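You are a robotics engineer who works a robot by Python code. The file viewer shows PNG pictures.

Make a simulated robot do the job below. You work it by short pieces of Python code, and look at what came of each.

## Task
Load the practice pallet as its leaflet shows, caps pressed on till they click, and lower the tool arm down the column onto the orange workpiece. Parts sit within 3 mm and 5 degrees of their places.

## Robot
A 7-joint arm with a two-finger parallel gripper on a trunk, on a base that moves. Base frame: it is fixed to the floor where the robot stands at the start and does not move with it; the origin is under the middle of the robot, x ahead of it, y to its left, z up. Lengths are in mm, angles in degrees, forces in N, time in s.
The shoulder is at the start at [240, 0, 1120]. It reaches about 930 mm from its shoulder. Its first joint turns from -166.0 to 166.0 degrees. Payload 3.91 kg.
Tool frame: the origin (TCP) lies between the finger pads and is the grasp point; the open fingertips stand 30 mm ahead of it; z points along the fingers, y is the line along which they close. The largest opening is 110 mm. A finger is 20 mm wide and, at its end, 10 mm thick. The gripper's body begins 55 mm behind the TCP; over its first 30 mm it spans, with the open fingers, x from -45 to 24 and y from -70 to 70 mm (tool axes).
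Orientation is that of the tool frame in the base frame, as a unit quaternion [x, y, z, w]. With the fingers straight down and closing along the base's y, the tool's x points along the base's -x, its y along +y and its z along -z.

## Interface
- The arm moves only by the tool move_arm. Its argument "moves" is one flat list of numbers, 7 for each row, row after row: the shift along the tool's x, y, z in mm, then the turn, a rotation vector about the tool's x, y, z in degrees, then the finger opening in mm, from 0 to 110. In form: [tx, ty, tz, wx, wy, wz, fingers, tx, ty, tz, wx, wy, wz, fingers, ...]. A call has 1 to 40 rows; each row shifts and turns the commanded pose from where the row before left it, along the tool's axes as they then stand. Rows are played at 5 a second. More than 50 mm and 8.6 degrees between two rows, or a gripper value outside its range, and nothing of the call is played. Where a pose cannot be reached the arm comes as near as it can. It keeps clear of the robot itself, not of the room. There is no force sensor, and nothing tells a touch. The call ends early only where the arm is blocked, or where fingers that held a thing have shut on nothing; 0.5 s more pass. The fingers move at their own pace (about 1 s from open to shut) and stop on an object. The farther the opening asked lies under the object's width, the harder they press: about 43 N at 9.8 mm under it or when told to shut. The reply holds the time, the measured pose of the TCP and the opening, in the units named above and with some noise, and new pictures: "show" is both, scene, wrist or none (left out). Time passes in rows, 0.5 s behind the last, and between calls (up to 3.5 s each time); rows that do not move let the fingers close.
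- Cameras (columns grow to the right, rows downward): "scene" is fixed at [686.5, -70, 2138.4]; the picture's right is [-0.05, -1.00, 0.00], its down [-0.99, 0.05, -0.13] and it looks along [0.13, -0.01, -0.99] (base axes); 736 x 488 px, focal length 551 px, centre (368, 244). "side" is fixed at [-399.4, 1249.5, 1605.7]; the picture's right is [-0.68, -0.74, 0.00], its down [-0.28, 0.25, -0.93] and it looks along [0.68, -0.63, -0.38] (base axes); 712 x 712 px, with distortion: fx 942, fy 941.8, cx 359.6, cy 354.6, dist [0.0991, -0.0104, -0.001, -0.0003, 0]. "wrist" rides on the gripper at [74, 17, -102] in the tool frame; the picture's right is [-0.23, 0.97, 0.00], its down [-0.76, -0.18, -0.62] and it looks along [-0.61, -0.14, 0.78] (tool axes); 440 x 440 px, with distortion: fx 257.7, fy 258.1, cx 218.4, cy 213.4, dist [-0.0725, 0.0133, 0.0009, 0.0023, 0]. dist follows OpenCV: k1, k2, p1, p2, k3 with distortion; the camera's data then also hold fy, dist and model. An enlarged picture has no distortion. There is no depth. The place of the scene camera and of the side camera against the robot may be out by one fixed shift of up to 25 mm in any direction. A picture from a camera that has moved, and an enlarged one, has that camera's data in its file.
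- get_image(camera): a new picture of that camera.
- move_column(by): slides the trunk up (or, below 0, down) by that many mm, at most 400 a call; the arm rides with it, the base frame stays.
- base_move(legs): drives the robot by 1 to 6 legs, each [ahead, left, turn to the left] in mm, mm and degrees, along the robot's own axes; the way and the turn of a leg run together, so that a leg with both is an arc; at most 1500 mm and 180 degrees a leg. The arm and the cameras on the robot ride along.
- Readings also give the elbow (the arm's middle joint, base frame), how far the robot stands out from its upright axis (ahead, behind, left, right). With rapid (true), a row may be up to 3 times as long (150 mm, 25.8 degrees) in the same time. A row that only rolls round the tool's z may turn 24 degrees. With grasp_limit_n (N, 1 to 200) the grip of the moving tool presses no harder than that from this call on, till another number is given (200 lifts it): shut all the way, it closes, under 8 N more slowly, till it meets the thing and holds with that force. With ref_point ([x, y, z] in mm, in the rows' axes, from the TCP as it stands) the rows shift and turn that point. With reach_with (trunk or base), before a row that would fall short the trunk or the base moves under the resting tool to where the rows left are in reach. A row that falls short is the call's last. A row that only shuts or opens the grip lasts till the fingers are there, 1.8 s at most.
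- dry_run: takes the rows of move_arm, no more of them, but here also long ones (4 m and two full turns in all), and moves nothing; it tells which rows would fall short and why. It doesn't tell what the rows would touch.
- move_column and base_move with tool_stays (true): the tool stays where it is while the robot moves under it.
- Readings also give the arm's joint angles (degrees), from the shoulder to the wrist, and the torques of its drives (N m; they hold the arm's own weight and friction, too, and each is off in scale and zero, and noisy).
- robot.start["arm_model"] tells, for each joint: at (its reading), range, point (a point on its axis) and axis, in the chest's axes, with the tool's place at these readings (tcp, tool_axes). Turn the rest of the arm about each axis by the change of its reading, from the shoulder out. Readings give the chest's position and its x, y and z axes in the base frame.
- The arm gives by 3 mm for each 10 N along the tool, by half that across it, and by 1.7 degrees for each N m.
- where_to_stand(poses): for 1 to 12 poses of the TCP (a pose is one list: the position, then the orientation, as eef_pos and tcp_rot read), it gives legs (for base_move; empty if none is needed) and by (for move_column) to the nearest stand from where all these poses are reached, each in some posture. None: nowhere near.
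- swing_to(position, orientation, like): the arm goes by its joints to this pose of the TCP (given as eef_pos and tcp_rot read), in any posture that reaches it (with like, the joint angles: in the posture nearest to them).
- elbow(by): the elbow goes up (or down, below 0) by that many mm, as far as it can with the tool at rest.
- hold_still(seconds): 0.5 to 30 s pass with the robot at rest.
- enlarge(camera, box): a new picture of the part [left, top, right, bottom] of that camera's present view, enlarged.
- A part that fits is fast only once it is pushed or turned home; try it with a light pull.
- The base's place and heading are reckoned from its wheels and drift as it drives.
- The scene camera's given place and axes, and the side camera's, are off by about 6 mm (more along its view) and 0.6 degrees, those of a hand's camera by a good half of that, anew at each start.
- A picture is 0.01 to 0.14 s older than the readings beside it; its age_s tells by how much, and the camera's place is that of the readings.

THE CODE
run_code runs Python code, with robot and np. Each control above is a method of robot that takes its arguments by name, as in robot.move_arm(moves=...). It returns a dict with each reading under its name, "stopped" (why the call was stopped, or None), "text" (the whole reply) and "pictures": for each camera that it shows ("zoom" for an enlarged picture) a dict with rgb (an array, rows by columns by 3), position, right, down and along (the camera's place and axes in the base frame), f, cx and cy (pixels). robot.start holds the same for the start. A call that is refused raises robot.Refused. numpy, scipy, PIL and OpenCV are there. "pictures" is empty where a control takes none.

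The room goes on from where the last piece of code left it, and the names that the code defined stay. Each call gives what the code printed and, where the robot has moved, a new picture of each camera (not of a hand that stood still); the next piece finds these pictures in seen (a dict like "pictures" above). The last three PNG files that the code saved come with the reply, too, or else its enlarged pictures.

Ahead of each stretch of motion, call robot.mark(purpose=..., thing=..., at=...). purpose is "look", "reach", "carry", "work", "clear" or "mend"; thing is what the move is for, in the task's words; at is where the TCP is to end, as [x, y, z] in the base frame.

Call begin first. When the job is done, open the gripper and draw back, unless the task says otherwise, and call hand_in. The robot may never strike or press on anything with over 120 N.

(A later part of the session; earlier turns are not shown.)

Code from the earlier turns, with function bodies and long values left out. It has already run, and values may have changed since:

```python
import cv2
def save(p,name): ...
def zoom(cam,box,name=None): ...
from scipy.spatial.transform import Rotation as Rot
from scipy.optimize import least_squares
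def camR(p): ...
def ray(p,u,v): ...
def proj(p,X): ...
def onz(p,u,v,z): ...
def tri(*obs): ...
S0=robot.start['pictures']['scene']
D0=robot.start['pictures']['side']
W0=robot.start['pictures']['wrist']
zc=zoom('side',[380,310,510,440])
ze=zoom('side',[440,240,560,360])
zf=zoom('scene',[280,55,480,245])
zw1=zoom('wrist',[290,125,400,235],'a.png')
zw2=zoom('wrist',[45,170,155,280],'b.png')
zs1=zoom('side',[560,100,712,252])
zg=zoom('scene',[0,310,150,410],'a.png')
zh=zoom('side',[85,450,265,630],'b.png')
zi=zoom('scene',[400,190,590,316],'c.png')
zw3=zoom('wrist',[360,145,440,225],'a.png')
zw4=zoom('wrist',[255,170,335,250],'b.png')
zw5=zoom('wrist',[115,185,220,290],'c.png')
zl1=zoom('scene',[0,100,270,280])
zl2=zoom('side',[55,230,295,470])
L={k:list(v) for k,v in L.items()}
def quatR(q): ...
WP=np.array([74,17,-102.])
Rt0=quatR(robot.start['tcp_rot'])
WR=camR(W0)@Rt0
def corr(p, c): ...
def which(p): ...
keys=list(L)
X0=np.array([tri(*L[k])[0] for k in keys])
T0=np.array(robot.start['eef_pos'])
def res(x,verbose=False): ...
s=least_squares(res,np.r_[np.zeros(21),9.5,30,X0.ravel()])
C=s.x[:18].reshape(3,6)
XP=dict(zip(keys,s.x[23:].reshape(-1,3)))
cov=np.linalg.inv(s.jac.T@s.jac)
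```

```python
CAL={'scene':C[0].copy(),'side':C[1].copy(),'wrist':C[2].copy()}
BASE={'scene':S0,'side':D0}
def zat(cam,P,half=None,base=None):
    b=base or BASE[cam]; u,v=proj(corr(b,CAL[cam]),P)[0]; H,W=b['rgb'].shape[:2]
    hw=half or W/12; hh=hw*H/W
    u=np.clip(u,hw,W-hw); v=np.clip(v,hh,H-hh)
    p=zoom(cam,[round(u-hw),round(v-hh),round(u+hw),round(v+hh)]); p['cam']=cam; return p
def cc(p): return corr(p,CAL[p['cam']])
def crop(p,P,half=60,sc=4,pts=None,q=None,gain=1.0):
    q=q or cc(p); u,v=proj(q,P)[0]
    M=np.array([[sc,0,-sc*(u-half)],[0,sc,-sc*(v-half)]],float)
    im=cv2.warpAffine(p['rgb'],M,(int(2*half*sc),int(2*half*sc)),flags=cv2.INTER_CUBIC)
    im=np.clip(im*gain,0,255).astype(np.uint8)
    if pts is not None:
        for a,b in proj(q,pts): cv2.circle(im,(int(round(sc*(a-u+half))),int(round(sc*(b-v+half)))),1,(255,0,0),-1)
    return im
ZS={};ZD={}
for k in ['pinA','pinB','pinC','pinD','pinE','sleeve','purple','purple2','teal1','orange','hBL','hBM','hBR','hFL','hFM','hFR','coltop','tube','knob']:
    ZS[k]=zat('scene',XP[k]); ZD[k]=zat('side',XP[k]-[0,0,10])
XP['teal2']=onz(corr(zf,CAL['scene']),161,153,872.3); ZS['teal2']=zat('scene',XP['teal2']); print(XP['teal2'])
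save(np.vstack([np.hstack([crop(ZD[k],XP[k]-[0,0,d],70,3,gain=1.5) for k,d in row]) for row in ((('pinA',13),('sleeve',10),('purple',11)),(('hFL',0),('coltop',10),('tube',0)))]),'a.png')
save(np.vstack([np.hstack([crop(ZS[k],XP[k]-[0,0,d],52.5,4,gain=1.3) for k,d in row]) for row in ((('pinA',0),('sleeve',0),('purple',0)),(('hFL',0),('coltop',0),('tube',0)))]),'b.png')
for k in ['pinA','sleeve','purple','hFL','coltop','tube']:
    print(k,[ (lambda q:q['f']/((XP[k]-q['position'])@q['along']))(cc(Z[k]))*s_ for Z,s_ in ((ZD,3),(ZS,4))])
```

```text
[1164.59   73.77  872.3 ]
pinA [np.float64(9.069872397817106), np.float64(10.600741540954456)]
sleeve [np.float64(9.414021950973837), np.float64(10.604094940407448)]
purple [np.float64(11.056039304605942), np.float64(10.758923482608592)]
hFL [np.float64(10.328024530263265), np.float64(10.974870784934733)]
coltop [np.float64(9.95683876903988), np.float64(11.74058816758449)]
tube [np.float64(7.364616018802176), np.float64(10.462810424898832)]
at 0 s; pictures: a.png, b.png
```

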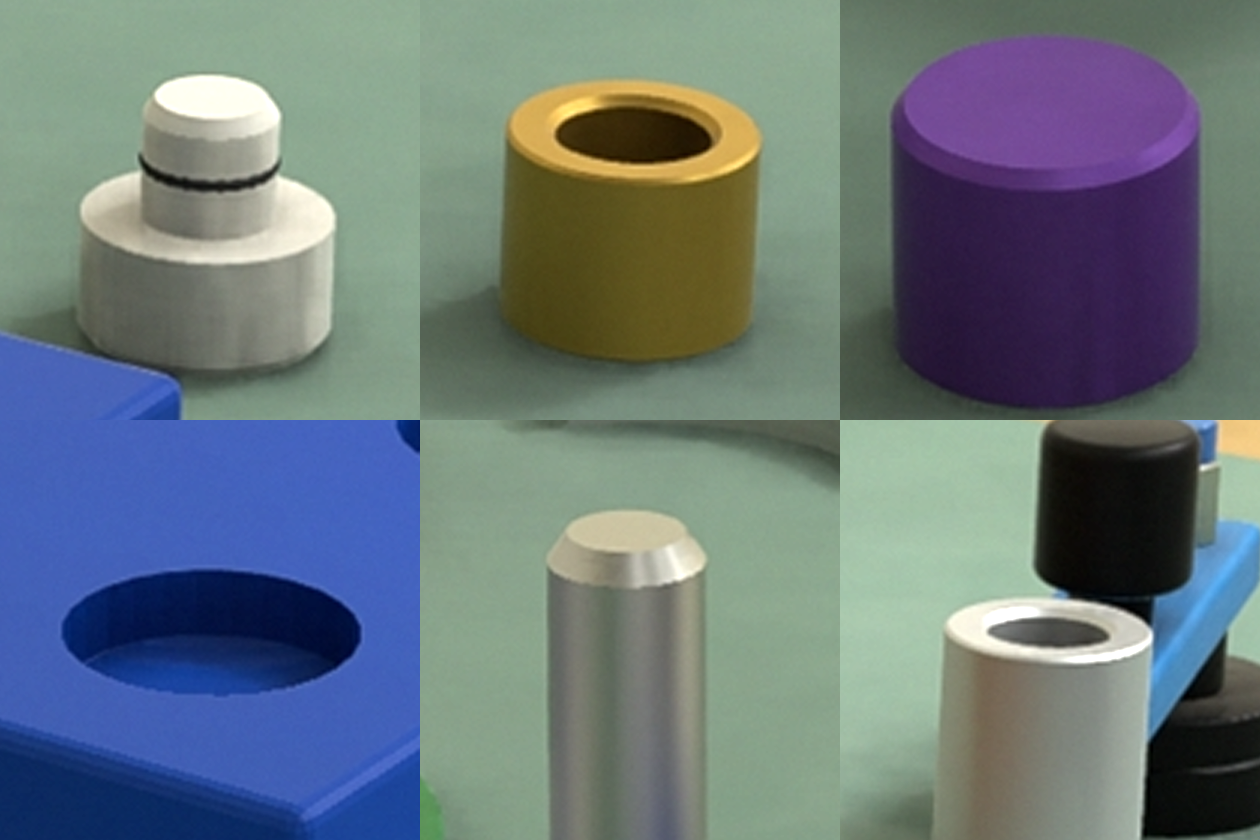

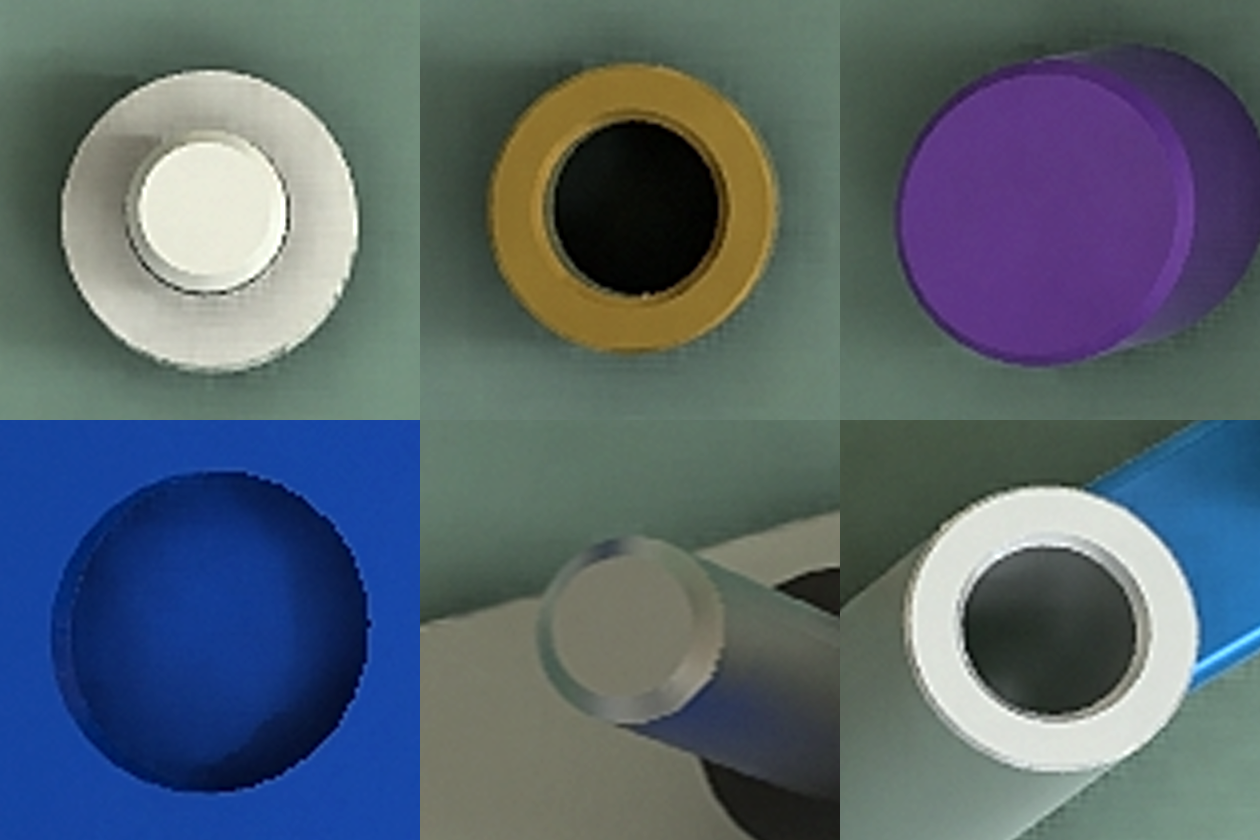

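```python
from scipy.ndimage import map_coordinates, gaussian_filter
# models: origin at bottom centre (hole: rim centre; col: top centre). solids: (r,z0,z1,rin)
MOD={
'pin':dict(c=[(27,6.0),(13,14.0),(1.0,14.0)],s=[(14.,2,12),(7.5,14.5,17.5),(7.5,21,24.5)],solid=[(14,0.8,13,0),(7.5,13,25,0),(6,25,27,0)]),
'cap':dict(c=[(21.8,13.85),(0.3,13.85)],s=[(13.85,1.5,20.5)],solid=[(13.85,0,21.8,0),(12.6,21.8,23,0)]),
'sleeve':dict(c=[(20.6,13.5),(0.4,13.5),(20,8.5)],s=[(13.5,1.5,19.5)],solid=[(13.5,0,20,8.5),(13.2,20,21,9.6)]),
'hole':dict(c=[(0,14.5)],s=[],solid=[]),
'col':dict(c=[(0,6.0),(-3,8.0)],s=[(8.,-80,-4)],solid=[(8,-100,-3,0),(6,-3,0,0)]),
'tube':dict(c=[(48.7,14.),(0.4,14.),(48,8.4)],s=[(14.,1.5,47)],solid=[(14,0,48,8.4),(13.7,48,49,9.5)]),
}
def inside(P,solids,m=0.25):
    r=np.hypot(P[...,0],P[...,1]); z=P[...,2]; o=np.zeros(r.shape,bool)
    for R,z0,z1,ri in solids: o|=(r<R-m)&(z>z0+m*0.2)&(z<z1-m*0.2)&((r>ri+m)|(ri==0))
    return o
def tiltR(t): return Rot.from_rotvec(np.radians([t[0],t[1],0])).as_matrix()
def samples(model,P,q,tilt=(0,0),occ=None,n=60):
    m=MOD[model]; R=tiltR(tilt); o=R.T@(q['position']-P); pts=[];tan=[];ids=[]
    a=np.linspace(0,2*np.pi,n,endpoint=False)
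    for i,(z,r) in enumerate(m['c']):
        pts.append(np.c_[r*np.cos(a),r*np.sin(a),np.full(n,z)]); tan.append(np.c_[-np.sin(a),np.cos(a),0*a]); ids+=[i]*n
    for i,(r,z0,z1) in enumerate(m['s']):
        b=np.arctan2(o[1],o[0]); d=np.hypot(o[0],o[1])
        if d<r*1.5 or d/abs(o[2])<0.25: continue
        for sg in (1,-1):
            t=b+sg*np.arccos(r/d); zz=np.linspace(z0,z1,int(min(20,max(3,(z1-z0)*0.8))))
            pts.append(np.c_[0*zz+r*np.cos(t),0*zz+r*np.sin(t),zz]); tan.append(np.c_[0*zz,0*zz,0*zz+1]); ids+=[10+i]*len(zz)
    pts=np.vstack(pts);tan=np.vstack(tan);ids=np.array(ids)
    d=o-pts; d/=np.linalg.norm(d,axis=1)[:,None]; ts=np.r_[np.arange(0.3,20,0.3),np.arange(20,160,1.0)]
    Q=pts[:,None]+d[:,None]*ts[None,:,None]
    vis=~inside(Q,m['solid'],0.1).any(1)
    if occ is not None: vis&=~occ(Q@R.T+P).any(1)
    return pts[vis],tan[vis],ids[vis]
def findedges(p,q,Pw,Tw,w,thr=2.0):
    if '_g' not in p: p['_g']=gaussian_filter(np.sqrt(p['rgb'].astype(float)*255),(0.8,0.8,0))
    g=p['_g']; uv=proj(q,Pw); t=proj(q,Pw+0.05*Tw)-uv; t/=np.linalg.norm(t,axis=1)[:,None]; nn=np.c_[-t[:,1],t[:,0]]
    s=np.arange(-w-1,w+1.01,0.25); prof=0
    for k in (-1,0,1):
        xy=uv[:,None]+nn[:,None]*s[None,:,None]+k*t[:,None]
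        prof=prof+np.stack([map_coordinates(g[...,c],[xy[...,1],xy[...,0]],order=1,mode='nearest') for c in range(3)],-1)/3
    gr=np.linalg.norm(prof[:,4:]-prof[:,:-4],axis=2); gr=gaussian_filter(gr,(0,1.5)); sc=s[2:-2]
    sco=gr*np.exp(-0.5*(sc/(w*0.8))**2); pk=np.zeros_like(gr,bool); pk[:,1:-1]=(gr[:,1:-1]>=gr[:,:-2])&(gr[:,1:-1]>gr[:,2:])
    j=np.clip((sco*pk).argmax(1),1,len(sc)-2); i=np.arange(len(j)); a,b,c=gr[i,j-1],gr[i,j],gr[i,j+1]
    off=sc[j]+0.25*np.clip(0.5*(a-c)/(a-2*b+c-1e-9),-1,1); H,W=g.shape[:2]
    e=uv+nn*off[:,None]; ok=pk[i,j]&(b>thr)&(e[:,0]>3)&(e[:,0]<W-4)&(e[:,1]>3)&(e[:,1]<H-4)
    return e,nn,ok
def scale(q,P): return q['f']/((P-q['position'])@q['along'])
def measure(model,P,p,q,wmm,tilt=(0,0),occ=None):
    pts,tan,ids=samples(model,P,q,tilt,occ); R=tiltR(tilt)
    if len(pts)==0: return pts,np.zeros((0,2)),np.zeros((0,2)),ids
    e,nn,ok=findedges(p,q,pts@R.T+P,tan@R.T,max(1.5,wmm*scale(q,P)))
    return pts[ok],e[ok],nn[ok],ids[ok]
def fit(model,P,views,fixz=False,ftilt=False,occ=None,ws=(2.5,1.5,0.8,0.6),tilt=(0,0),verbose=False):
    P=np.array(P,float); tilt=np.array(tilt,float); views=[v if isinstance(v,tuple) else (v,cc(v)) for v in views]; z0=P[2]; t0=tilt.copy()
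    for w in ws:
        M=[measure(model,P,p,q,w,tilt,occ) for p,q in views]
        def f(x):
            R=tiltR(x[3:]); r=[((proj(q,m[0]@R.T+x[:3])-m[1])*m[2]).sum(1)/scale(q,P) for m,(p,q) in zip(M,views) if len(m[0])]
            return np.concatenate(r)
        free=[0,1]+([] if fixz else [2])+([3,4] if ftilt else []); x0=np.r_[P,tilt]
        def ff(y):
            x=x0.copy(); x[free]+=y; return f(x)
        s=least_squares(ff,np.zeros(len(free)),loss='cauchy',f_scale=max(0.1,w/6)); x0[free]+=s.x; P=x0[:3]; tilt=x0[3:]
    info=dict(n=[len(m[0]) for m in M],med=round(float(np.median(np.abs(s.fun))),3),tilt=tilt,M=M)
    return P,info
def overlay(model,P,p,q=None,tilt=(0,0),occ=None,size=420,gain=1.3,mm=26,dz=None):
    q=q or cc(p); pts=samples(model,P,q,tilt,occ)[0]@tiltR(tilt).T+P; half=mm*scale(q,P)
    zc_={'pin':13,'cap':11,'sleeve':10,'hole':0,'col':-8,'tube':25}.get(model,0) if dz is None else dz
    return cv2.resize(crop(p,P+[0,0,zc_],half,size/2/half,pts if len(pts) else None,q,gain),(size,size))
TYPE={k:'pin' for k in ['pinA','pinB','pinC','pinD','pinE']}; TYPE.update({k:'cap' for k in ['purple','purple2','teal1','teal2','orange']}); TYPE.update({k:'hole' for k in ['hBL','hBM','hBR','hFL','hFM','hFR']}); TYPE.update(sleeve='sleeve',coltop='col',tube='tube')
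HH=dict(pin=27,cap=23,sleeve=21,hole=0,col=0,tube=49)
OB={}
for k,t in TYPE.items():
    vs=[ZS[k]]+([ZD[k]] if k in ZD else [])
    OB[k],inf=fit(t,XP[k]-[0,0,HH[t]],vs,fixz=len(vs)==1,ws=(1.2,0.8,0.6)); print(k,OB[k],inf['n'],inf['med'])
ks=['pinD','sleeve','purple','coltop','tube']
save(np.vstack([np.hstack([overlay(TYPE[k],OB[k],Z[k],size=320,mm=32 if k=='tube' else 22) for k in ks]) for Z in (ZD,ZS)]),'a.png')
```

```text
pinA [761.88 -50.62 849.67] [138, 159] 0.144
pinB [835.98 -46.66 849.81] [144, 162] 0.121
pinC [922.21 -79.37 849.86] [147, 163] 0.143
pinD [ 724.84 -177.93  849.59] [136, 163] 0.143
pinE [1093.28 -503.31  849.62] [162, 167] 0.106
purple [602.69 336.55 849.11] [122, 102] 0.119
purple2 [587.98 549.31 849.09] [122, 106] 0.136
teal1 [673.33 520.96 849.18] [120, 102] 0.163
teal2 [1166.25   74.08  849.3 ] [122] 0.087
orange [1134.08  -57.63  849.63] [122, 83] 0.099
hBL [720.82 223.21 904.9 ] [60, 60] 0.042
hBM [734.32 164.72 904.91] [60, 60] 0.043
hBR [747.84 106.23 904.89] [59, 60] 0.05
hFL [662.3  209.7  904.84] [60, 60] 0.044
hFM [675.81 151.23 904.84] [60, 60] 0.044
hFR [689.32  92.71 904.84] [60, 60] 0.055
sleeve [669.61 -22.67 848.64] [130, 133] 0.141
coltop [792.58 178.35 995.12] [113, 142] 0.067
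tube [ 988.28 -520.97  849.43] [190, 143] 0.089
at 0 s; pictures: a.png
```

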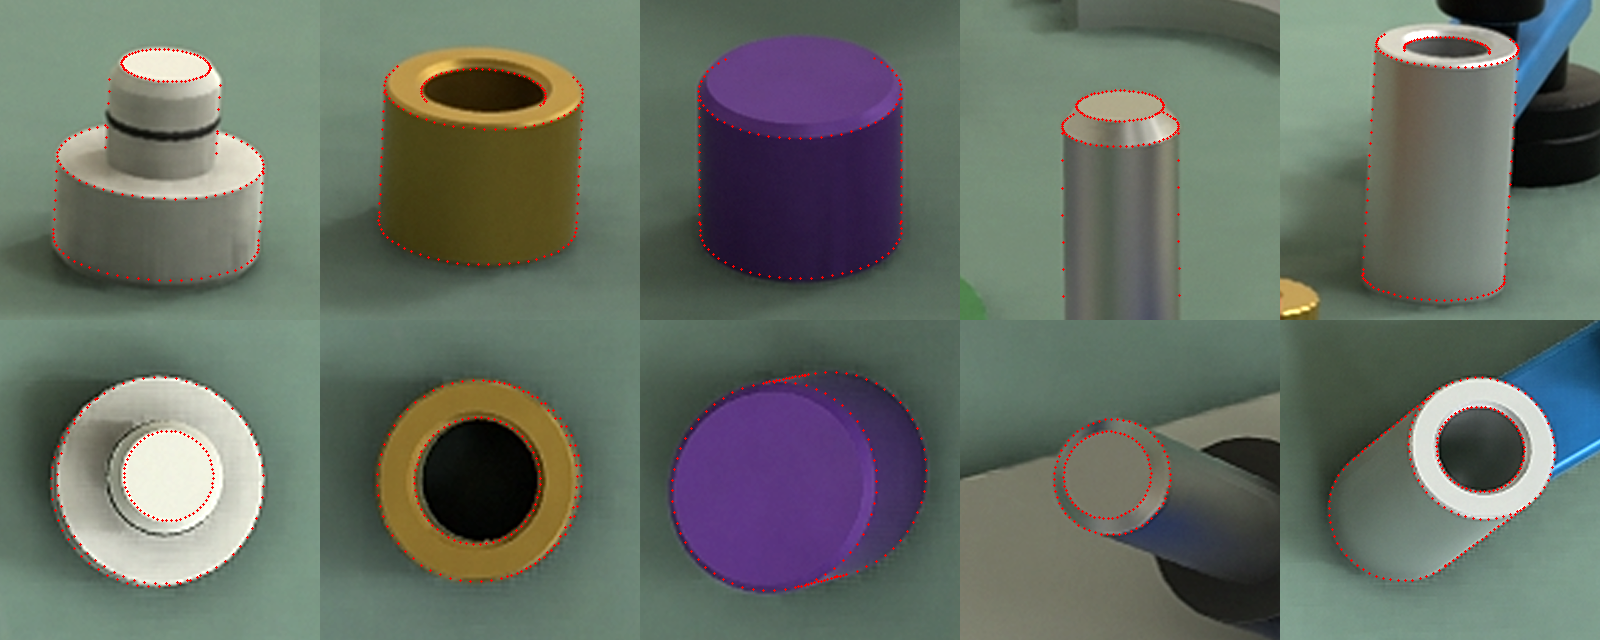

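```python
ZT=849.8
def refine(t,ks):
    m=MOD[t]; data=[]
    for k in ks:
        for Z in (ZS,ZD):
            if k in Z: q=cc(Z[k]); data.append((k,q,measure(t,OB[k],Z[k],q,0.7)))
    nc,ns=len(m['c']),len(m['s'])
    def f(x):
        r=[]
        for k,q,(pts,e,nn,ids) in data:
            pts=pts.copy()
            for i in range(nc): pts[ids==i,2]+=x[2*i]; pts[ids==i,:2]*=1+x[2*i+1]/m['c'][i][1]
            for i in range(ns): pts[ids==10+i,:2]*=1+x[2*nc+i]/m['s'][i][0]
            j=2*nc+ns+2*ks.index(k); P=np.r_[OB[k][:2]+x[j:j+2],ZT if t not in('hole','col') else OB[k][2]]
            r.append(((proj(q,pts+P)-e)*nn).sum(1)/scale(q,P))
        return np.concatenate(r)
    s=least_squares(f,np.zeros(2*nc+ns+2*len(ks)),loss='soft_l1',f_scale=0.1)
    print(t,np.array(m['c'])+s.x[:2*nc].reshape(-1,2),[a[0]+b for a,b in zip(m['s'],s.x[2*nc:])],np.median(abs(s.fun)))
for t in MOD: refine(t,[k for k in TYPE if TYPE[k]==t])
AM=robot.start['arm_model']; AX=np.array(AM['axis']);AP=np.array(AM['point']);AT=np.array(AM['at']);RG=np.array(AM['range'])
def fk(qd):
    R=np.eye(3);t=np.zeros(3);pts=[]
    for a,p,d in zip(AX,AP,np.radians(np.array(qd)-AT)):
        pts.append(R@p+t); Ri=Rot.from_rotvec(a/np.linalg.norm(a)*d).as_matrix(); t=t+R@(p-Ri@p); R=R@Ri
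    return R@np.array(AM['tcp'])+t,R@np.array(AM['tool_axes']).T,np.array(pts)
def Rz(a): return Rot.from_euler('z',a,degrees=True).as_matrix()
def Rtool(yaw): return Rz(yaw)@np.diag([-1.,1,-1])
def ik(P,yaw,sh,head=0,q0=None):
    Pc=Rz(-head)@(np.array(P)-sh)+[100,0,0]; Rd=Rtool(yaw-head); q0=AT.copy() if q0 is None else q0
    q0[0]=np.clip(-np.degrees(np.arctan2(Pc[1],Pc[0]-100))-40,-160,160)
    def f(q):
        p,R,_=fk(q); return np.r_[p-Pc,300*Rot.from_matrix(R@Rd.T).as_rotvec(),0.01*(q-q0)]
    s=least_squares(f,q0,bounds=(RG[:,0],RG[:,1])); return s.x,np.linalg.norm(s.fun[:6]),Rz(head)@(fk(s.x)[2][3]-[100,0,0])+sh
OB['knob']=XP['knob']-[0,0,65]
for sh in ([240,0,1120],[500,-135,1120]):
    print(sh)
    for k in OB:
        q,e,el=ik(OB[k]+[0,0,42],13,np.array(sh,float))
        if e<50: print(k,q.round(0),round(e,1),el.round(0))
```

```text
pin [[26.99  6.23]
 [12.97 14.1 ]
 [ 0.4  13.94]] [np.float64(13.997983336482685), np.float64(7.319457888369556), np.float64(7.528980229239273)] 0.06846885071647121
cap [[21.29 13.92]
 [-0.86 13.87]] [np.float64(13.898373041491642)] 0.08787786321934712
sleeve [[19.55 13.49]
 [-1.24 13.14]
 [19.04  8.11]] [np.float64(13.354731443434028)] 0.05842681773957795
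hole [[ 0.01 14.47]] [] 0.05040053182175559
col [[ 0.01  6.01]
 [-2.98  8.02]] [np.float64(7.936804741766917)] 0.061097498039577924
tube [[48.31 13.92]
 [-0.54 14.03]
 [47.64  8.3 ]] [np.float64(14.06632471958998)] 0.058316320747607044
[240, 0, 1120]
pinA [-44.  89.  92.  98.  92.  88. 112.] 0.0 [ 525.  222. 1111.]
pinB [-35.  89.  92.  80.  91.  88. 123.] 0.0 [ 554.  179. 1110.]
pinC [-17.  88.  91.  48.  91.  88. 137.] 0.0 [ 594.   73. 1109.]
pinD [-30.  89.  92. 100.  92.  88.  97.] 0.0 [ 570.  149. 1110.]
purple [-95.  89.  93. 105.  91.  87. 157.] 0.0 [ 242.  362. 1113.]
hBL [-73.  91.  87.  97.  88.  93. 143.] 0.0 [ 377.  335. 1131.]
hBM [-68.  91.  87.  99.  88.  93. 136.] 0.0 [ 408.  320. 1131.]
hBR [-61.  91.  87.  99.  88.  93. 129.] 0.0 [ 443.  299. 1131.]
hFL [-81.  91.  86. 110.  88.  94. 138.] 0.0 [ 330.  350. 1128.]
hFM [-75.  91.  86. 112.  88.  94. 130.] 0.0 [ 367.  339. 1128.]
hFR [-68.  91.  86. 112.  88.  94. 122.] 0.0 [ 409.  320. 1128.]
sleeve [-56.  89.  93. 118.  92.  87. 105.] 0.0 [ 470.  279. 1113.]
coltop [-59.  97.  80.  81.  84. 101. 144.] 0.0 [ 455.  287. 1171.]
[500, -135, 1120]
pinA [-91.  91.  95. 146.  94.  86. 111.] 0.0 [ 530.  225. 1125.]
pinB [-81.  90.  94. 134.  93.  87. 115.] 0.0 [ 588.  216. 1119.]
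pinC [-67.  89.  93. 119.  92.  87. 115.] 0.0 [ 673.  183. 1115.]
pinD [-63.  80.  93. 147.  94.  98.  83.] 34.8 [ 690.  166. 1053.]
pinE [ 11.  88.  91.  41.  91.  88. 115.] 0.0 [ 846. -239. 1108.]
teal2 [-38.  88.  91.  41.  91.  88. 164.] 0.0 [ 805.   59. 1108.]
orange [-41.  88.  91.  67.  91.  88. 140.] 0.0 [ 797.   72. 1109.]
hBL [-118.   90.   85.  120.   88.   95.  165.] 0.0 [ 361.  199. 1122.]
hBM [-116.   89.   84.  127.   87.   95.  155.] 0.0 [ 376.  205. 1118.]
hBR [-111.   89.   84.  134.   87.   96.  144.] 0.0 [ 404.  214. 1115.]
hFL [-128.   89.   84.  127.   87.   95.  168.] 0.0 [ 305.  169. 1117.]
hFM [-126.   88.   83.  136.   87.   96.  157.] 0.0 [ 317.  177. 1111.]
hFR [-121.   87.   82.  143.   86.   97.  145.] 0.0 [ 344.  191. 1106.]
coltop [-103.   91.   71.  115.   81.  106.  154.] 0.0 [ 450.  223. 1135.]
tube [ 2. 88. 91. 72. 91. 88. 92.] 0.0 [ 858. -184. 1109.]
knob [11. 88. 91. 59. 91. 88. 98.] 0.0 [ 847. -236. 1108.]
at 0 s; pictures: none, as the robot has not moved
```

```python
ZT=848.8
MOD['pin']=dict(c=[(28,6.2),(14,14.05),(1.4,13.95)],s=[(14.,3,13),(7.4,15.5,18.5),(7.5,22,25.5)],solid=[(14,1.3,14,0),(7.4,14,26,0),(6.2,26,28,0)])
MOD['cap']=dict(c=[(22.3,13.9),(0.15,13.9)],s=[(13.9,1.5,21)],solid=[(13.9,0,22.3,0),(12.6,22.3,23.5,0)])
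MOD['sleeve']=dict(c=[(20.5,13.45),(0.3,13.4),(20,8.25)],s=[(13.4,1.5,19.5)],solid=[(13.4,0,20,8.25),(13.1,20,21,9.5)])
MOD['tube']=dict(c=[(49.3,14.),(0.45,14.),(48.65,8.3)],s=[(14.,1.5,48)],solid=[(14,0,48.65,8.3),(13.5,48.65,50,9.6)])
for k,t in TYPE.items():
    if t in('hole','col'): continue
    vs=[ZS[k]]+([ZD[k]] if k in ZD else [])
    OB[k],inf=fit(t,np.r_[OB[k][:2],ZT],vs,fixz=len(vs)==1,ws=(0.8,0.6)); print(k,OB[k],inf['med'])
ST=dict(P=np.array([427.7,-221.5,1220.0]),R=Rtool(0),op=110.,last=robot.start)   # commanded pose, robot frame
LOG=[]
def smooth(pts,rad):
    pts=[np.array(p,float) for p in pts]; out=[pts[0]]; rad=list(rad) if np.iterable(rad) else [rad]*len(pts)
    for i in range(1,len(pts)-1):
        a,b,c=pts[i-1],pts[i],pts[i+1]; la,lc=np.linalg.norm(b-a),np.linalg.norm(c-b); r=rad[i-1]
        ra,rc=(r if np.iterable(r) else (r,r))
        ra=min(ra,la*(0.95 if i==1 else 0.5)); rc=min(rc,lc*(0.95 if i==len(pts)-2 else 0.5))
        p0=b+(a-b)*ra/la; p2=b+(c-b)*rc/lc
        out+=[(1-t)**2*p0+2*t*(1-t)*b+t*t*p2 for t in np.linspace(0,1,15)]
    out.append(pts[-1]); out=np.array(out); s=np.r_[0,np.cumsum(np.linalg.norm(np.diff(out,axis=0),axis=1))]
    ss=np.linspace(0,s[-1],max(20,int(s[-1]/1.0))); return np.c_[[np.interp(ss,s,out[:,i]) for i in range(3)]].T,ss
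def plan(wps,R=None,op=None,rad=30,v=220,acc=350,rot=(0.1,0.85),opr=(0.15,0.7)):
    path,ss=smooth([ST['P']]+list(wps),rad); ds=ss[1]-ss[0]
    T=np.gradient(path,ds,axis=0); k=gaussian_filter(np.linalg.norm(np.gradient(T,ds,axis=0),axis=1),2)
    vv=np.minimum(v,np.sqrt(acc/np.maximum(k,1e-6))); vv[0]=vv[-1]=0
    for i in range(1,len(vv)): vv[i]=min(vv[i],np.sqrt(vv[i-1]**2+2*acc*ds))
    for i in range(len(vv)-2,-1,-1): vv[i]=min(vv[i],np.sqrt(vv[i+1]**2+2*acc*ds))
    tt=np.r_[0,np.cumsum(2*ds/(vv[1:]+vv[:-1]))]
    R0=ST['R']; R=R0 if R is None else R; rv=Rot.from_matrix(R0.T@R).as_rotvec()
    n=max(1,int(np.ceil(tt[-1]/0.2)),int(np.ceil(np.degrees(np.linalg.norm(rv))/8.3/(rot[1]-rot[0]))))
    op=ST['op'] if op is None else op; poses=[]
    for i in range(1,n+1):
        f=i/n; P=np.array([np.interp(f*tt[-1],tt,path[:,j]) for j in range(3)])
        a=np.clip((f-rot[0])/(rot[1]-rot[0]),0,1)
        poses.append((P,R0@Rot.from_rotvec(rv*a).as_matrix(),op if f>opr[0] else ST['op']))
    return poses
def rows(poses):
    P,R=ST['P'],ST['R']; out=[]
    for P2,R2,o in poses:
        out+=list(R.T@(P2-P))+list(np.degrees(Rot.from_matrix(R.T@R2).as_rotvec()))+[o]; P,R=P2,R2
    return [round(float(x),4) for x in out]
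def rep(r):
    e=np.degrees(Rot.from_matrix(quatR(r['tcp_rot'])@ST['R'].T).as_rotvec())
    p,Rf,_=fk(r['joint angles']); Rc=np.array(r['chest axes']).T
    print('t',r['time'],'cmd',ST['P'],'meas-cmd',np.array(r['eef_pos'])-ST['P'],'fk-cmd',Rc@p+r['chest position']-ST['P'],'rot',e,'op',r['opening'],'stop',r['stopped'],'\n  q',r['joint angles'],'tq',r['joint torques'],'elbow',r['elbow'],'chest',r['chest position'])
def play(poses,**kw):
    r=robot.move_arm(moves=rows(poses),**kw); ST['P'],ST['R'],ST['op']=poses[-1]; ST['P']=np.array(ST['P'],float); ST['last']=r; LOG.append((ST['P'].copy(),ST['R'].copy(),r)); rep(r)
    if r['stopped']: print(r['text']); raise RuntimeError('stopped')
    return r
tgt=OB['pinA']+[0,0,80]
ps=plan([tgt+[0,0,50],tgt],Rtool(13),36,rad=[(90,45)])
print(len(ps),robot.dry_run(moves=rows(ps))['text'])
robot.mark(purpose='reach',thing='first workpiece pin',at=list(map(float,OB['pinA']+[0,0,45.5])))
r=play(ps)
```

```text
pinA [761.84 -50.58 848.75] 0.066
pinB [835.94 -46.6  848.88] 0.048
pinC [922.23 -79.32 848.93] 0.063
pinD [ 724.83 -177.87  848.68] 0.048
pinE [1093.36 -503.39  848.65] 0.058
purple [602.58 336.69 848.78] 0.059
purple2 [587.93 549.33 848.72] 0.076
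teal1 [673.31 521.01 848.79] 0.081
teal2 [1166.4    74.12  848.8 ] 0.086
orange [1134.26  -57.58  849.1 ] 0.092
sleeve [669.58 -22.58 848.79] 0.078
tube [ 988.31 -521.03  848.82] 0.073
15 every row is in reach
t 3.5 cmd [761.84 -50.58 928.75] meas-cmd [-1.84 -0.32 -0.75] fk-cmd [-1.52 -0.96 -1.36] rot [-0.32 -0.27 -0.14] op 36.3 stop None 
  q [-43.9, 93.7, 91.3, 98.7, 86.5, 87.8, 112.5] tq [0.3, 20.1, -8.78, -0.32, -0.02, 0.03, -0.1] elbow [523.0, 223.5, 1140.0] chest [139.6, -0.7, 1119.4]
at 4 s; pictures: scene, wrist, side
```

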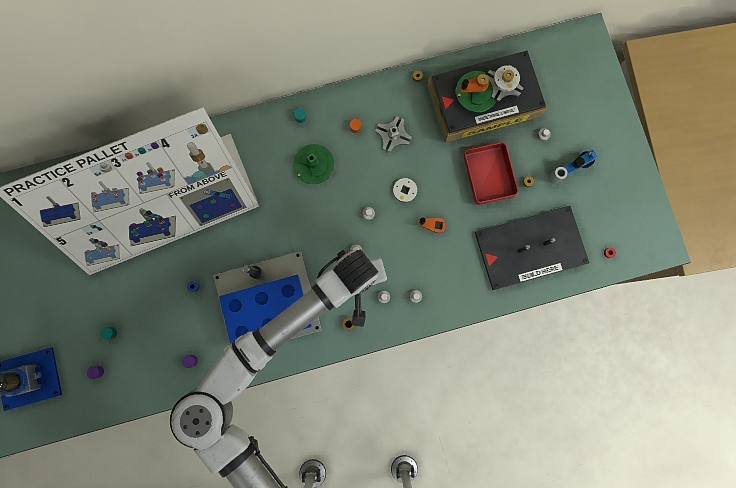

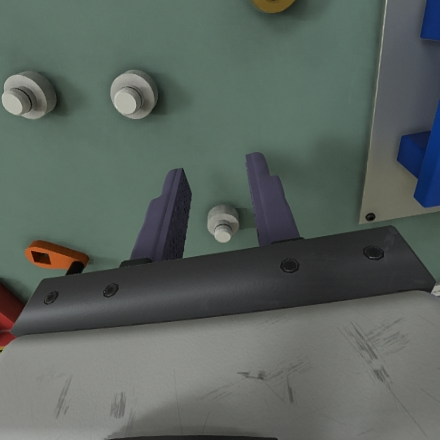

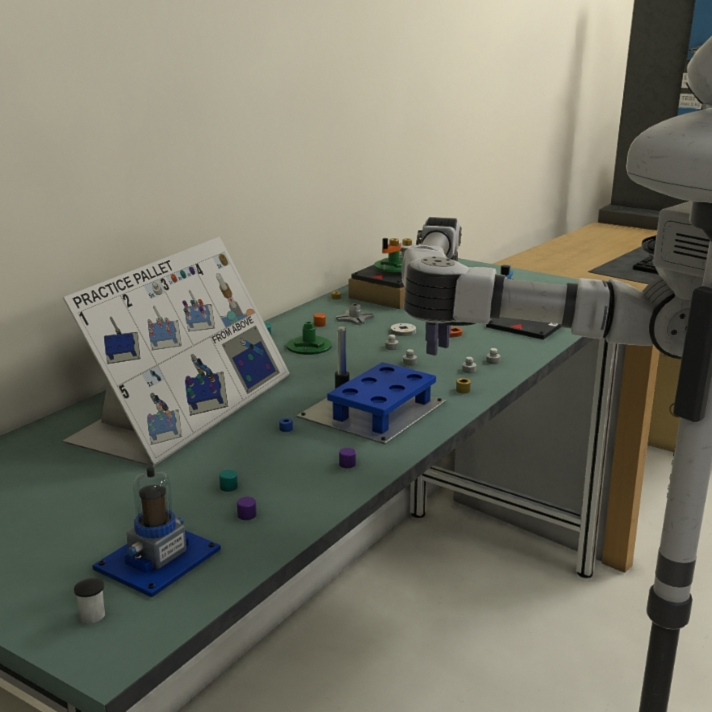

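```python
g=onz(corr(S0,CAL['scene']),384,297,ZT+20); print(g)
ZS['pinA']=zat('scene',g); ZD['pinA']=zat('side',g)
OB['pinA'],inf=fit('pin',np.r_[g[:2],ZT],[ZS['pinA'],ZD['pinA']],ws=(4,2.5,1.5,0.8,0.6)); print(OB['pinA'],inf['med'],inf['n'])
def wpic():
    p=robot.get_image(camera='wrist')['pictures']['wrist']; p['cam']='wrist'; return p
Wn=wpic(); print(Wn['position'],ST['last']['eef_pos'],Wn['position']-(camR(Wn).T@WR)@WP)
wz={k:zat('wrist',OB[k]+[0,0,12],half=50,base=Wn) for k in ['pinA','pinB','pinD','sleeve']}
fs=zat('side',ST['P']+[0,0,-20]); save(fs,'b.png')
fw=zoom('wrist',[150,130,290,270],'c.png')
save(np.hstack([overlay(TYPE[k],OB[k],wz[k],size=380) for k in wz]),'a.png')
print(proj(cc(fs),ST['P']+np.array([[x,y,30] for x in (-10,10) for y in (-28,-18,18,28)])@ST['R'].T))
```

```text
[ 726.36 -105.31  868.8 ]
[ 723.95 -110.15  848.68] 0.105 [141, 164]
[ 685.9  -48.8 1028. ] [760.0, -50.9, 928.0] [762.11 -49.38 926.21]
[[370.77 353.01]
 [355.94 361.99]
 [301.54 394.94]
 [286.14 404.27]
 [422.9  365.31]
 [408.2  374.39]
 [354.28 407.71]
 [339.01 417.14]]
at 4 s; pictures: b.png, c.png, a.png
```

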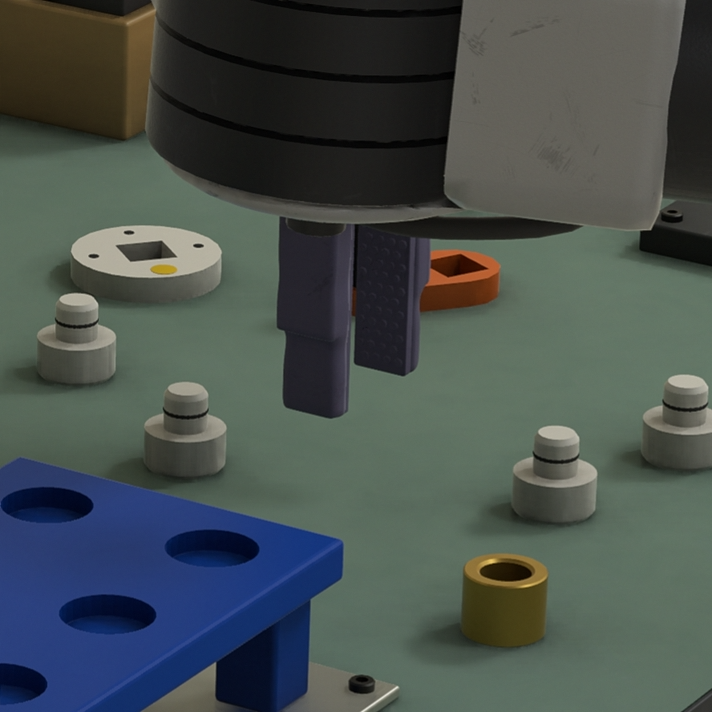

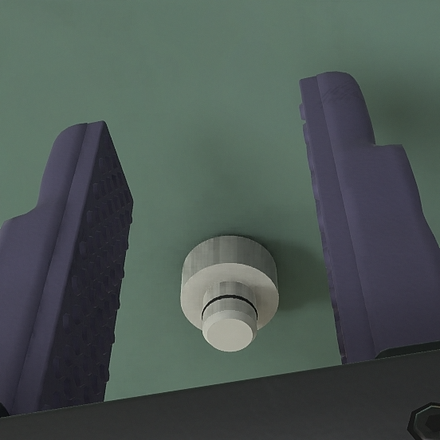

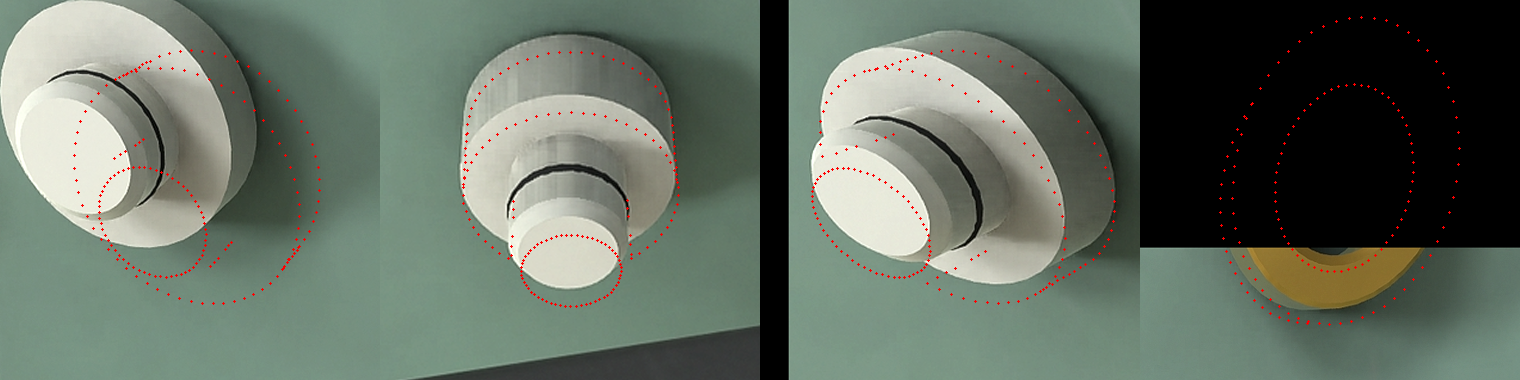

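```python
a=zat('scene',OB['pinA']); b=zat('side',OB['pinA'])
save(np.hstack([overlay('pin',OB['pinA'],p,size=380) for p in (ZS['pinA'],ZD['pinA'],a,b)]),'a.png')
print([p['age_s'] for p in (a,b,wz['pinA'])],[ (p['f'],p['cx'],p['cy'],p['position'],p['along']) for p in wz.values()])
```

```text
[0.08, 0.083, 0.033] [(1038.0, 614.7, 717.4, array([ 685.9,  -48.8, 1028. ]), array([ 0.63, -0.01, -0.78])), (1126.0, 200.1, 160.0, array([ 685.9,  -48.8, 1028. ]), array([ 0.63, -0.01, -0.78])), (973.2, 897.8, 673.1, array([ 685.9,  -48.8, 1028. ]), array([ 0.63, -0.01, -0.78])), (1020.1, -7.1, 895.0, array([ 685.9,  -48.8, 1028. ]), array([ 0.63, -0.01, -0.78]))]
at 4 s; pictures: a.png
```

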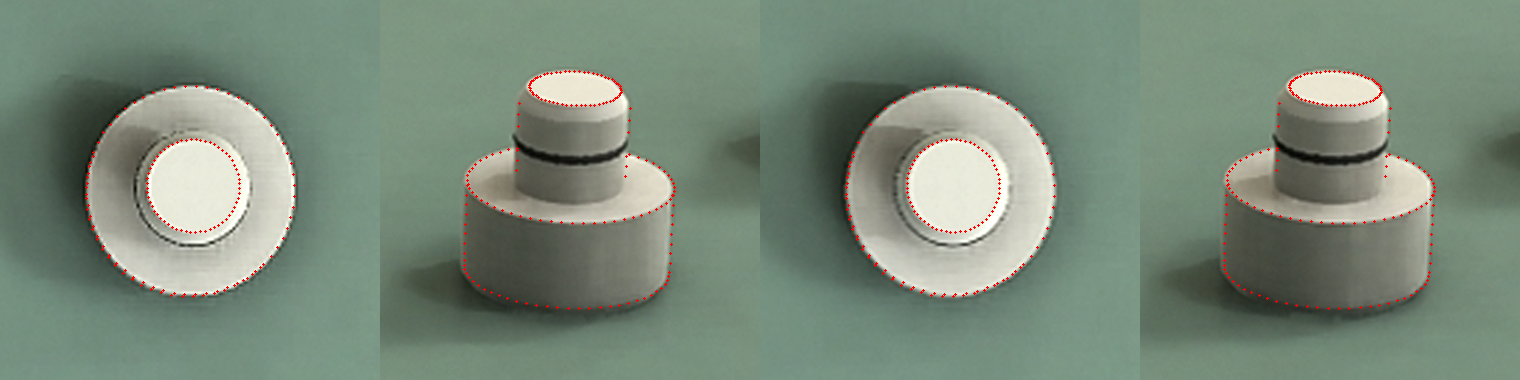

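```python
def full_overlay(p,q,ks,sc=2):
    im=cv2.resize(p['rgb'],None,fx=sc,fy=sc,interpolation=cv2.INTER_CUBIC)
    for k in ks:
        pts=samples(TYPE[k],OB[k],q)[0]+OB[k]
        for a,b in proj(q,pts):
            if abs(a)<5000 and abs(b)<5000: cv2.circle(im,(int(round((a+.5)*sc-.5)),int(round((b+.5)*sc-.5))),1,(255,0,0),-1)
    return im
save(full_overlay(Wn,cc(Wn),['pinA','pinB','pinD','sleeve']),'a.png')
for k in ['pinA','pinC','pinD','pinE','sleeve','purple','purple2','teal1','orange','hBL','coltop','tube']:
    a=zat('scene',OB[k]); b=zat('side',OB[k])
    print(k,[ (fit(TYPE[k],OB[k],[v],fixz=True,ws=(2,1,0.6))[0]-OB[k])[:2] for v in (a,b)])
save(wz['pinA'],'b.png')
```

```text
pinA [array([-0.04, -0.02]), array([0.27, 0.19])]
pinC [array([0.02, 0.05]), array([-0.08, -0.09])]
pinD [array([0.06, 0.03]), array([ 0.03, -0.05])]
pinE [array([-0.03, -0.  ]), array([-0.78, -2.83])]
sleeve [array([ 0.01, -0.01]), array([ 0.08, -0.05])]
purple [array([0.04, 0.  ]), array([ 0.04, -0.05])]
purple2 [array([-0.11, -0.09]), array([-0.14,  0.08])]
teal1 [array([-0.05, -0.03]), array([0.04, 0.01])]
orange [array([0.04, 0.05]), array([-0.07, -0.2 ])]
hBL [array([0., 0.]), array([-0.04, -0.03])]
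coltop [array([0.06, 0.07]), array([ 0.07, -0.14])]
tube [array([-0.,  0.]), array([-0.59,  2.21])]
at 4 s; pictures: a.png, b.png
```

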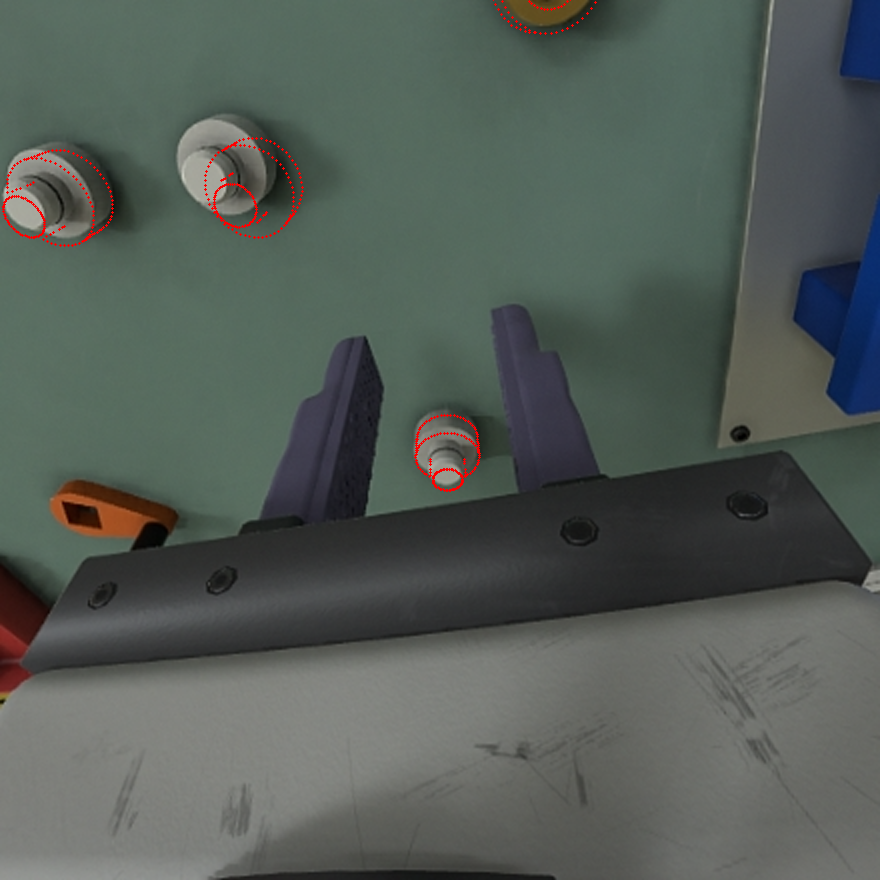

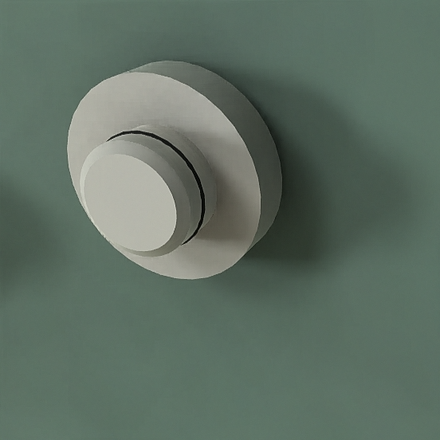

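```python
def withpose(p,pose):
    q=dict(p); q['position']=pose[0]; q['right'],q['down'],q['along']=pose[1]; return q
def poseof(q): return (np.array(q['position'],float),camR(q))
def dpose(pose,x): return (pose[0]+x[3:6],pose[1]@Rot.from_rotvec(np.radians(x[:3])).as_matrix().T)
def fitcam(pose,items,points=(),ws=(4,2.5,1.5,0.8,0.5),srot=0.3,spos=5,occ=None):
    x=np.zeros(6)
    for w in ws:
        cur=dpose(pose,x); M=[measure(t,P,p,withpose(p,cur),w,occ=occ) for t,P,p in items]
        def f(x):
            c=dpose(pose,x); r=[]
            for (t,P,p),m in zip(items,M):
                q=withpose(p,c)
                if len(m[0]): r.append(((proj(q,m[0]+P)-m[1])*m[2]).sum(1)/scale(q,P))
            for P,p,uv in points:
                q=withpose(p,c); r+= [(proj(q,P)[0]-uv)/scale(q,P)]*10
            r=np.concatenate(r); fs=max(0.1,w/6); r=np.sign(r)*fs*np.sqrt(np.log1p((r/fs)**2))
            return np.r_[r/0.6,x[:3]/srot,x[3:]/spos]
        s=least_squares(f,x); x=s.x
    return dpose(pose,x),dict(x=x,n=[len(m[0]) for m in M],med=np.median(abs(s.fun[:-6]))*0.6,sd=np.sqrt(np.diag(np.linalg.inv(s.jac.T@s.jac))))
wz['scr']=zat('wrist',XP['screwFR'],half=50,base=Wn); save(wz['scr'],'b.png')
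pose1,inf=fitcam(poseof(cc(Wn)),[(TYPE[k],OB[k],wz[k]) for k in ['pinB','pinD','sleeve']],srot=0.5); print(inf,pose1[0])
print('screw pred',proj(withpose(wz['scr'],pose1),XP['screwFR']))
save(np.hstack([overlay(TYPE[k],OB[k],wz[k],withpose(wz[k],pose1),size=380) for k in ['pinB','pinD','sleeve']]),'a.png')
print('cam in cmd tool',ST['R'].T@(pose1[0]-ST['P']),' BA hand-eye',Rt0.T@(corr(W0,CAL['wrist'])['position']-T0))
f1=zoom('wrist',[150,150,224,224]); f2=zoom('wrist',[215,135,289,209])
save(cv2.resize(np.clip(np.hstack([f1['rgb'],f2['rgb']])*1.7,0,255).astype(np.uint8),None,fx=1.5,fy=1.5,interpolation=cv2.INTER_CUBIC),'c.png')
```

```text
{'x': array([-0.04,  0.07,  0.15,  1.89,  0.08,  1.72]), 'n': [166, 163, 37], 'med': np.float64(0.0352449709674158), 'sd': array([0.18, 0.18, 0.05, 0.54, 0.62, 0.46])} [ 684.01  -48.97 1033.98]
screw pred [[ 304.65 -101.68]]
cam in cmd tool [  75.46   19.08 -105.23]  BA hand-eye [  76.83   18.88 -105.27]
at 4 s; pictures: b.png, a.png, c.png
```

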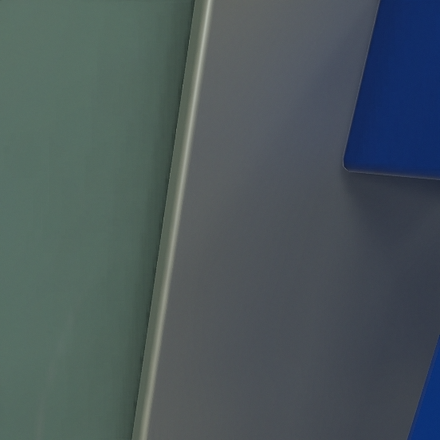

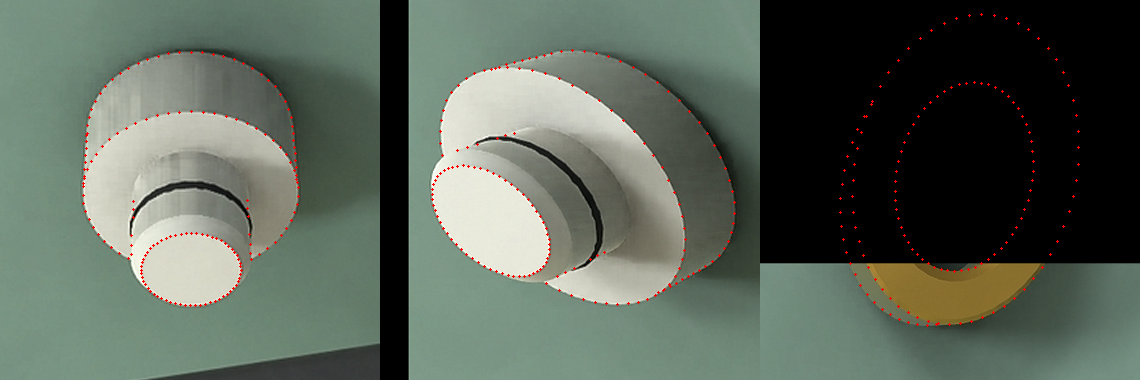

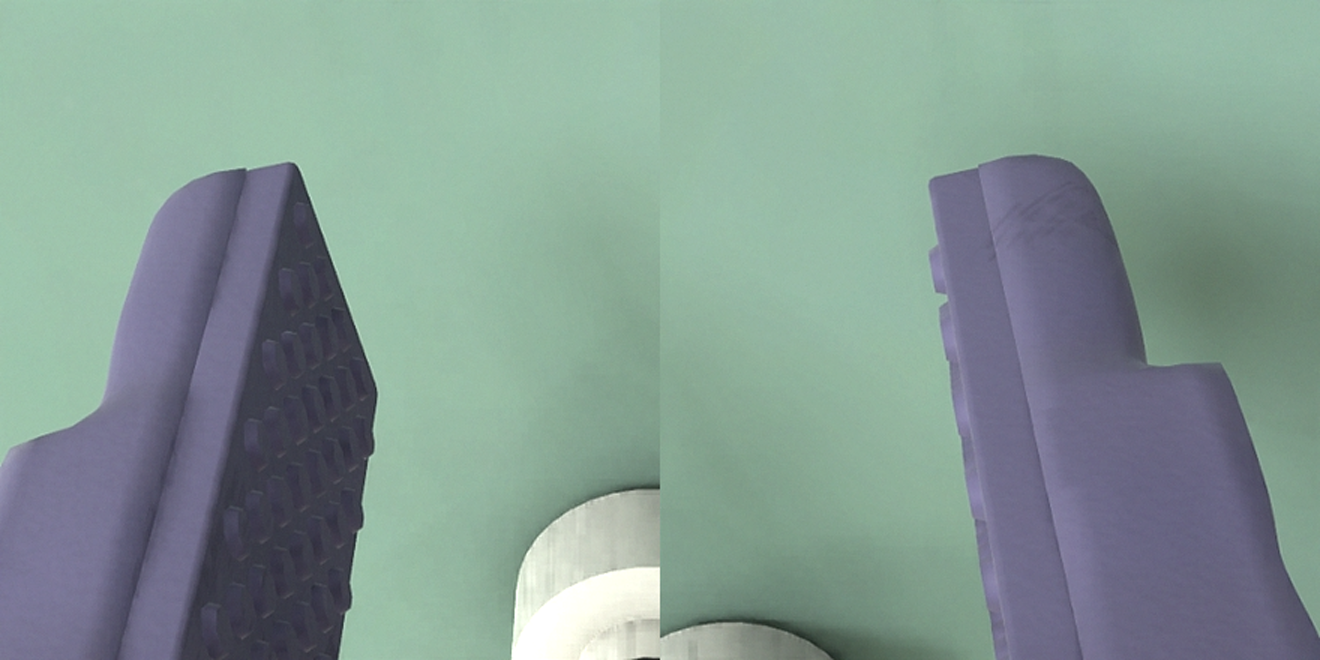

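```python
u=Rz(13)@[1,0,0]; v_=Rz(13)@[0,1,0]
XP['screwBR']=XP['screwBL']+XP['screwFR']-XP['screwFL']
wz['scr']=zat('wrist',XP['screwBR'],half=37,base=Wn); save(wz['scr'],'b.png'); print('screw pred',proj(withpose(wz['scr'],pose1),XP['screwBR']))
q1=withpose(f1,pose1);q2=withpose(f2,pose1)
A,e=tri((q1,294/1.5,162/1.5),(cc(fs),405,376)); B,e2=tri((q1,378/1.5,392/1.5),(cc(fs),354,366)); Cc=onz(q2,929/1.5-440,179/1.5,A[2])
for X in (A,B,Cc): print(ST['R'].T@(X-ST['P']))
print(e,e2)
save(crop(fs,ST['P']+[0,0,-30],90,4,gain=1.8,pts=np.array([A,B])),'a.png')
```

```text
screw pred [[211.19 207.44]]
[  7.47 -19.96  31.67]
[-12.2  -20.05  32.38]
[ 7.28 18.1  31.67]
[0.26, 0.26] [0.37, 0.37]
at 4 s; pictures: b.png, a.png
```

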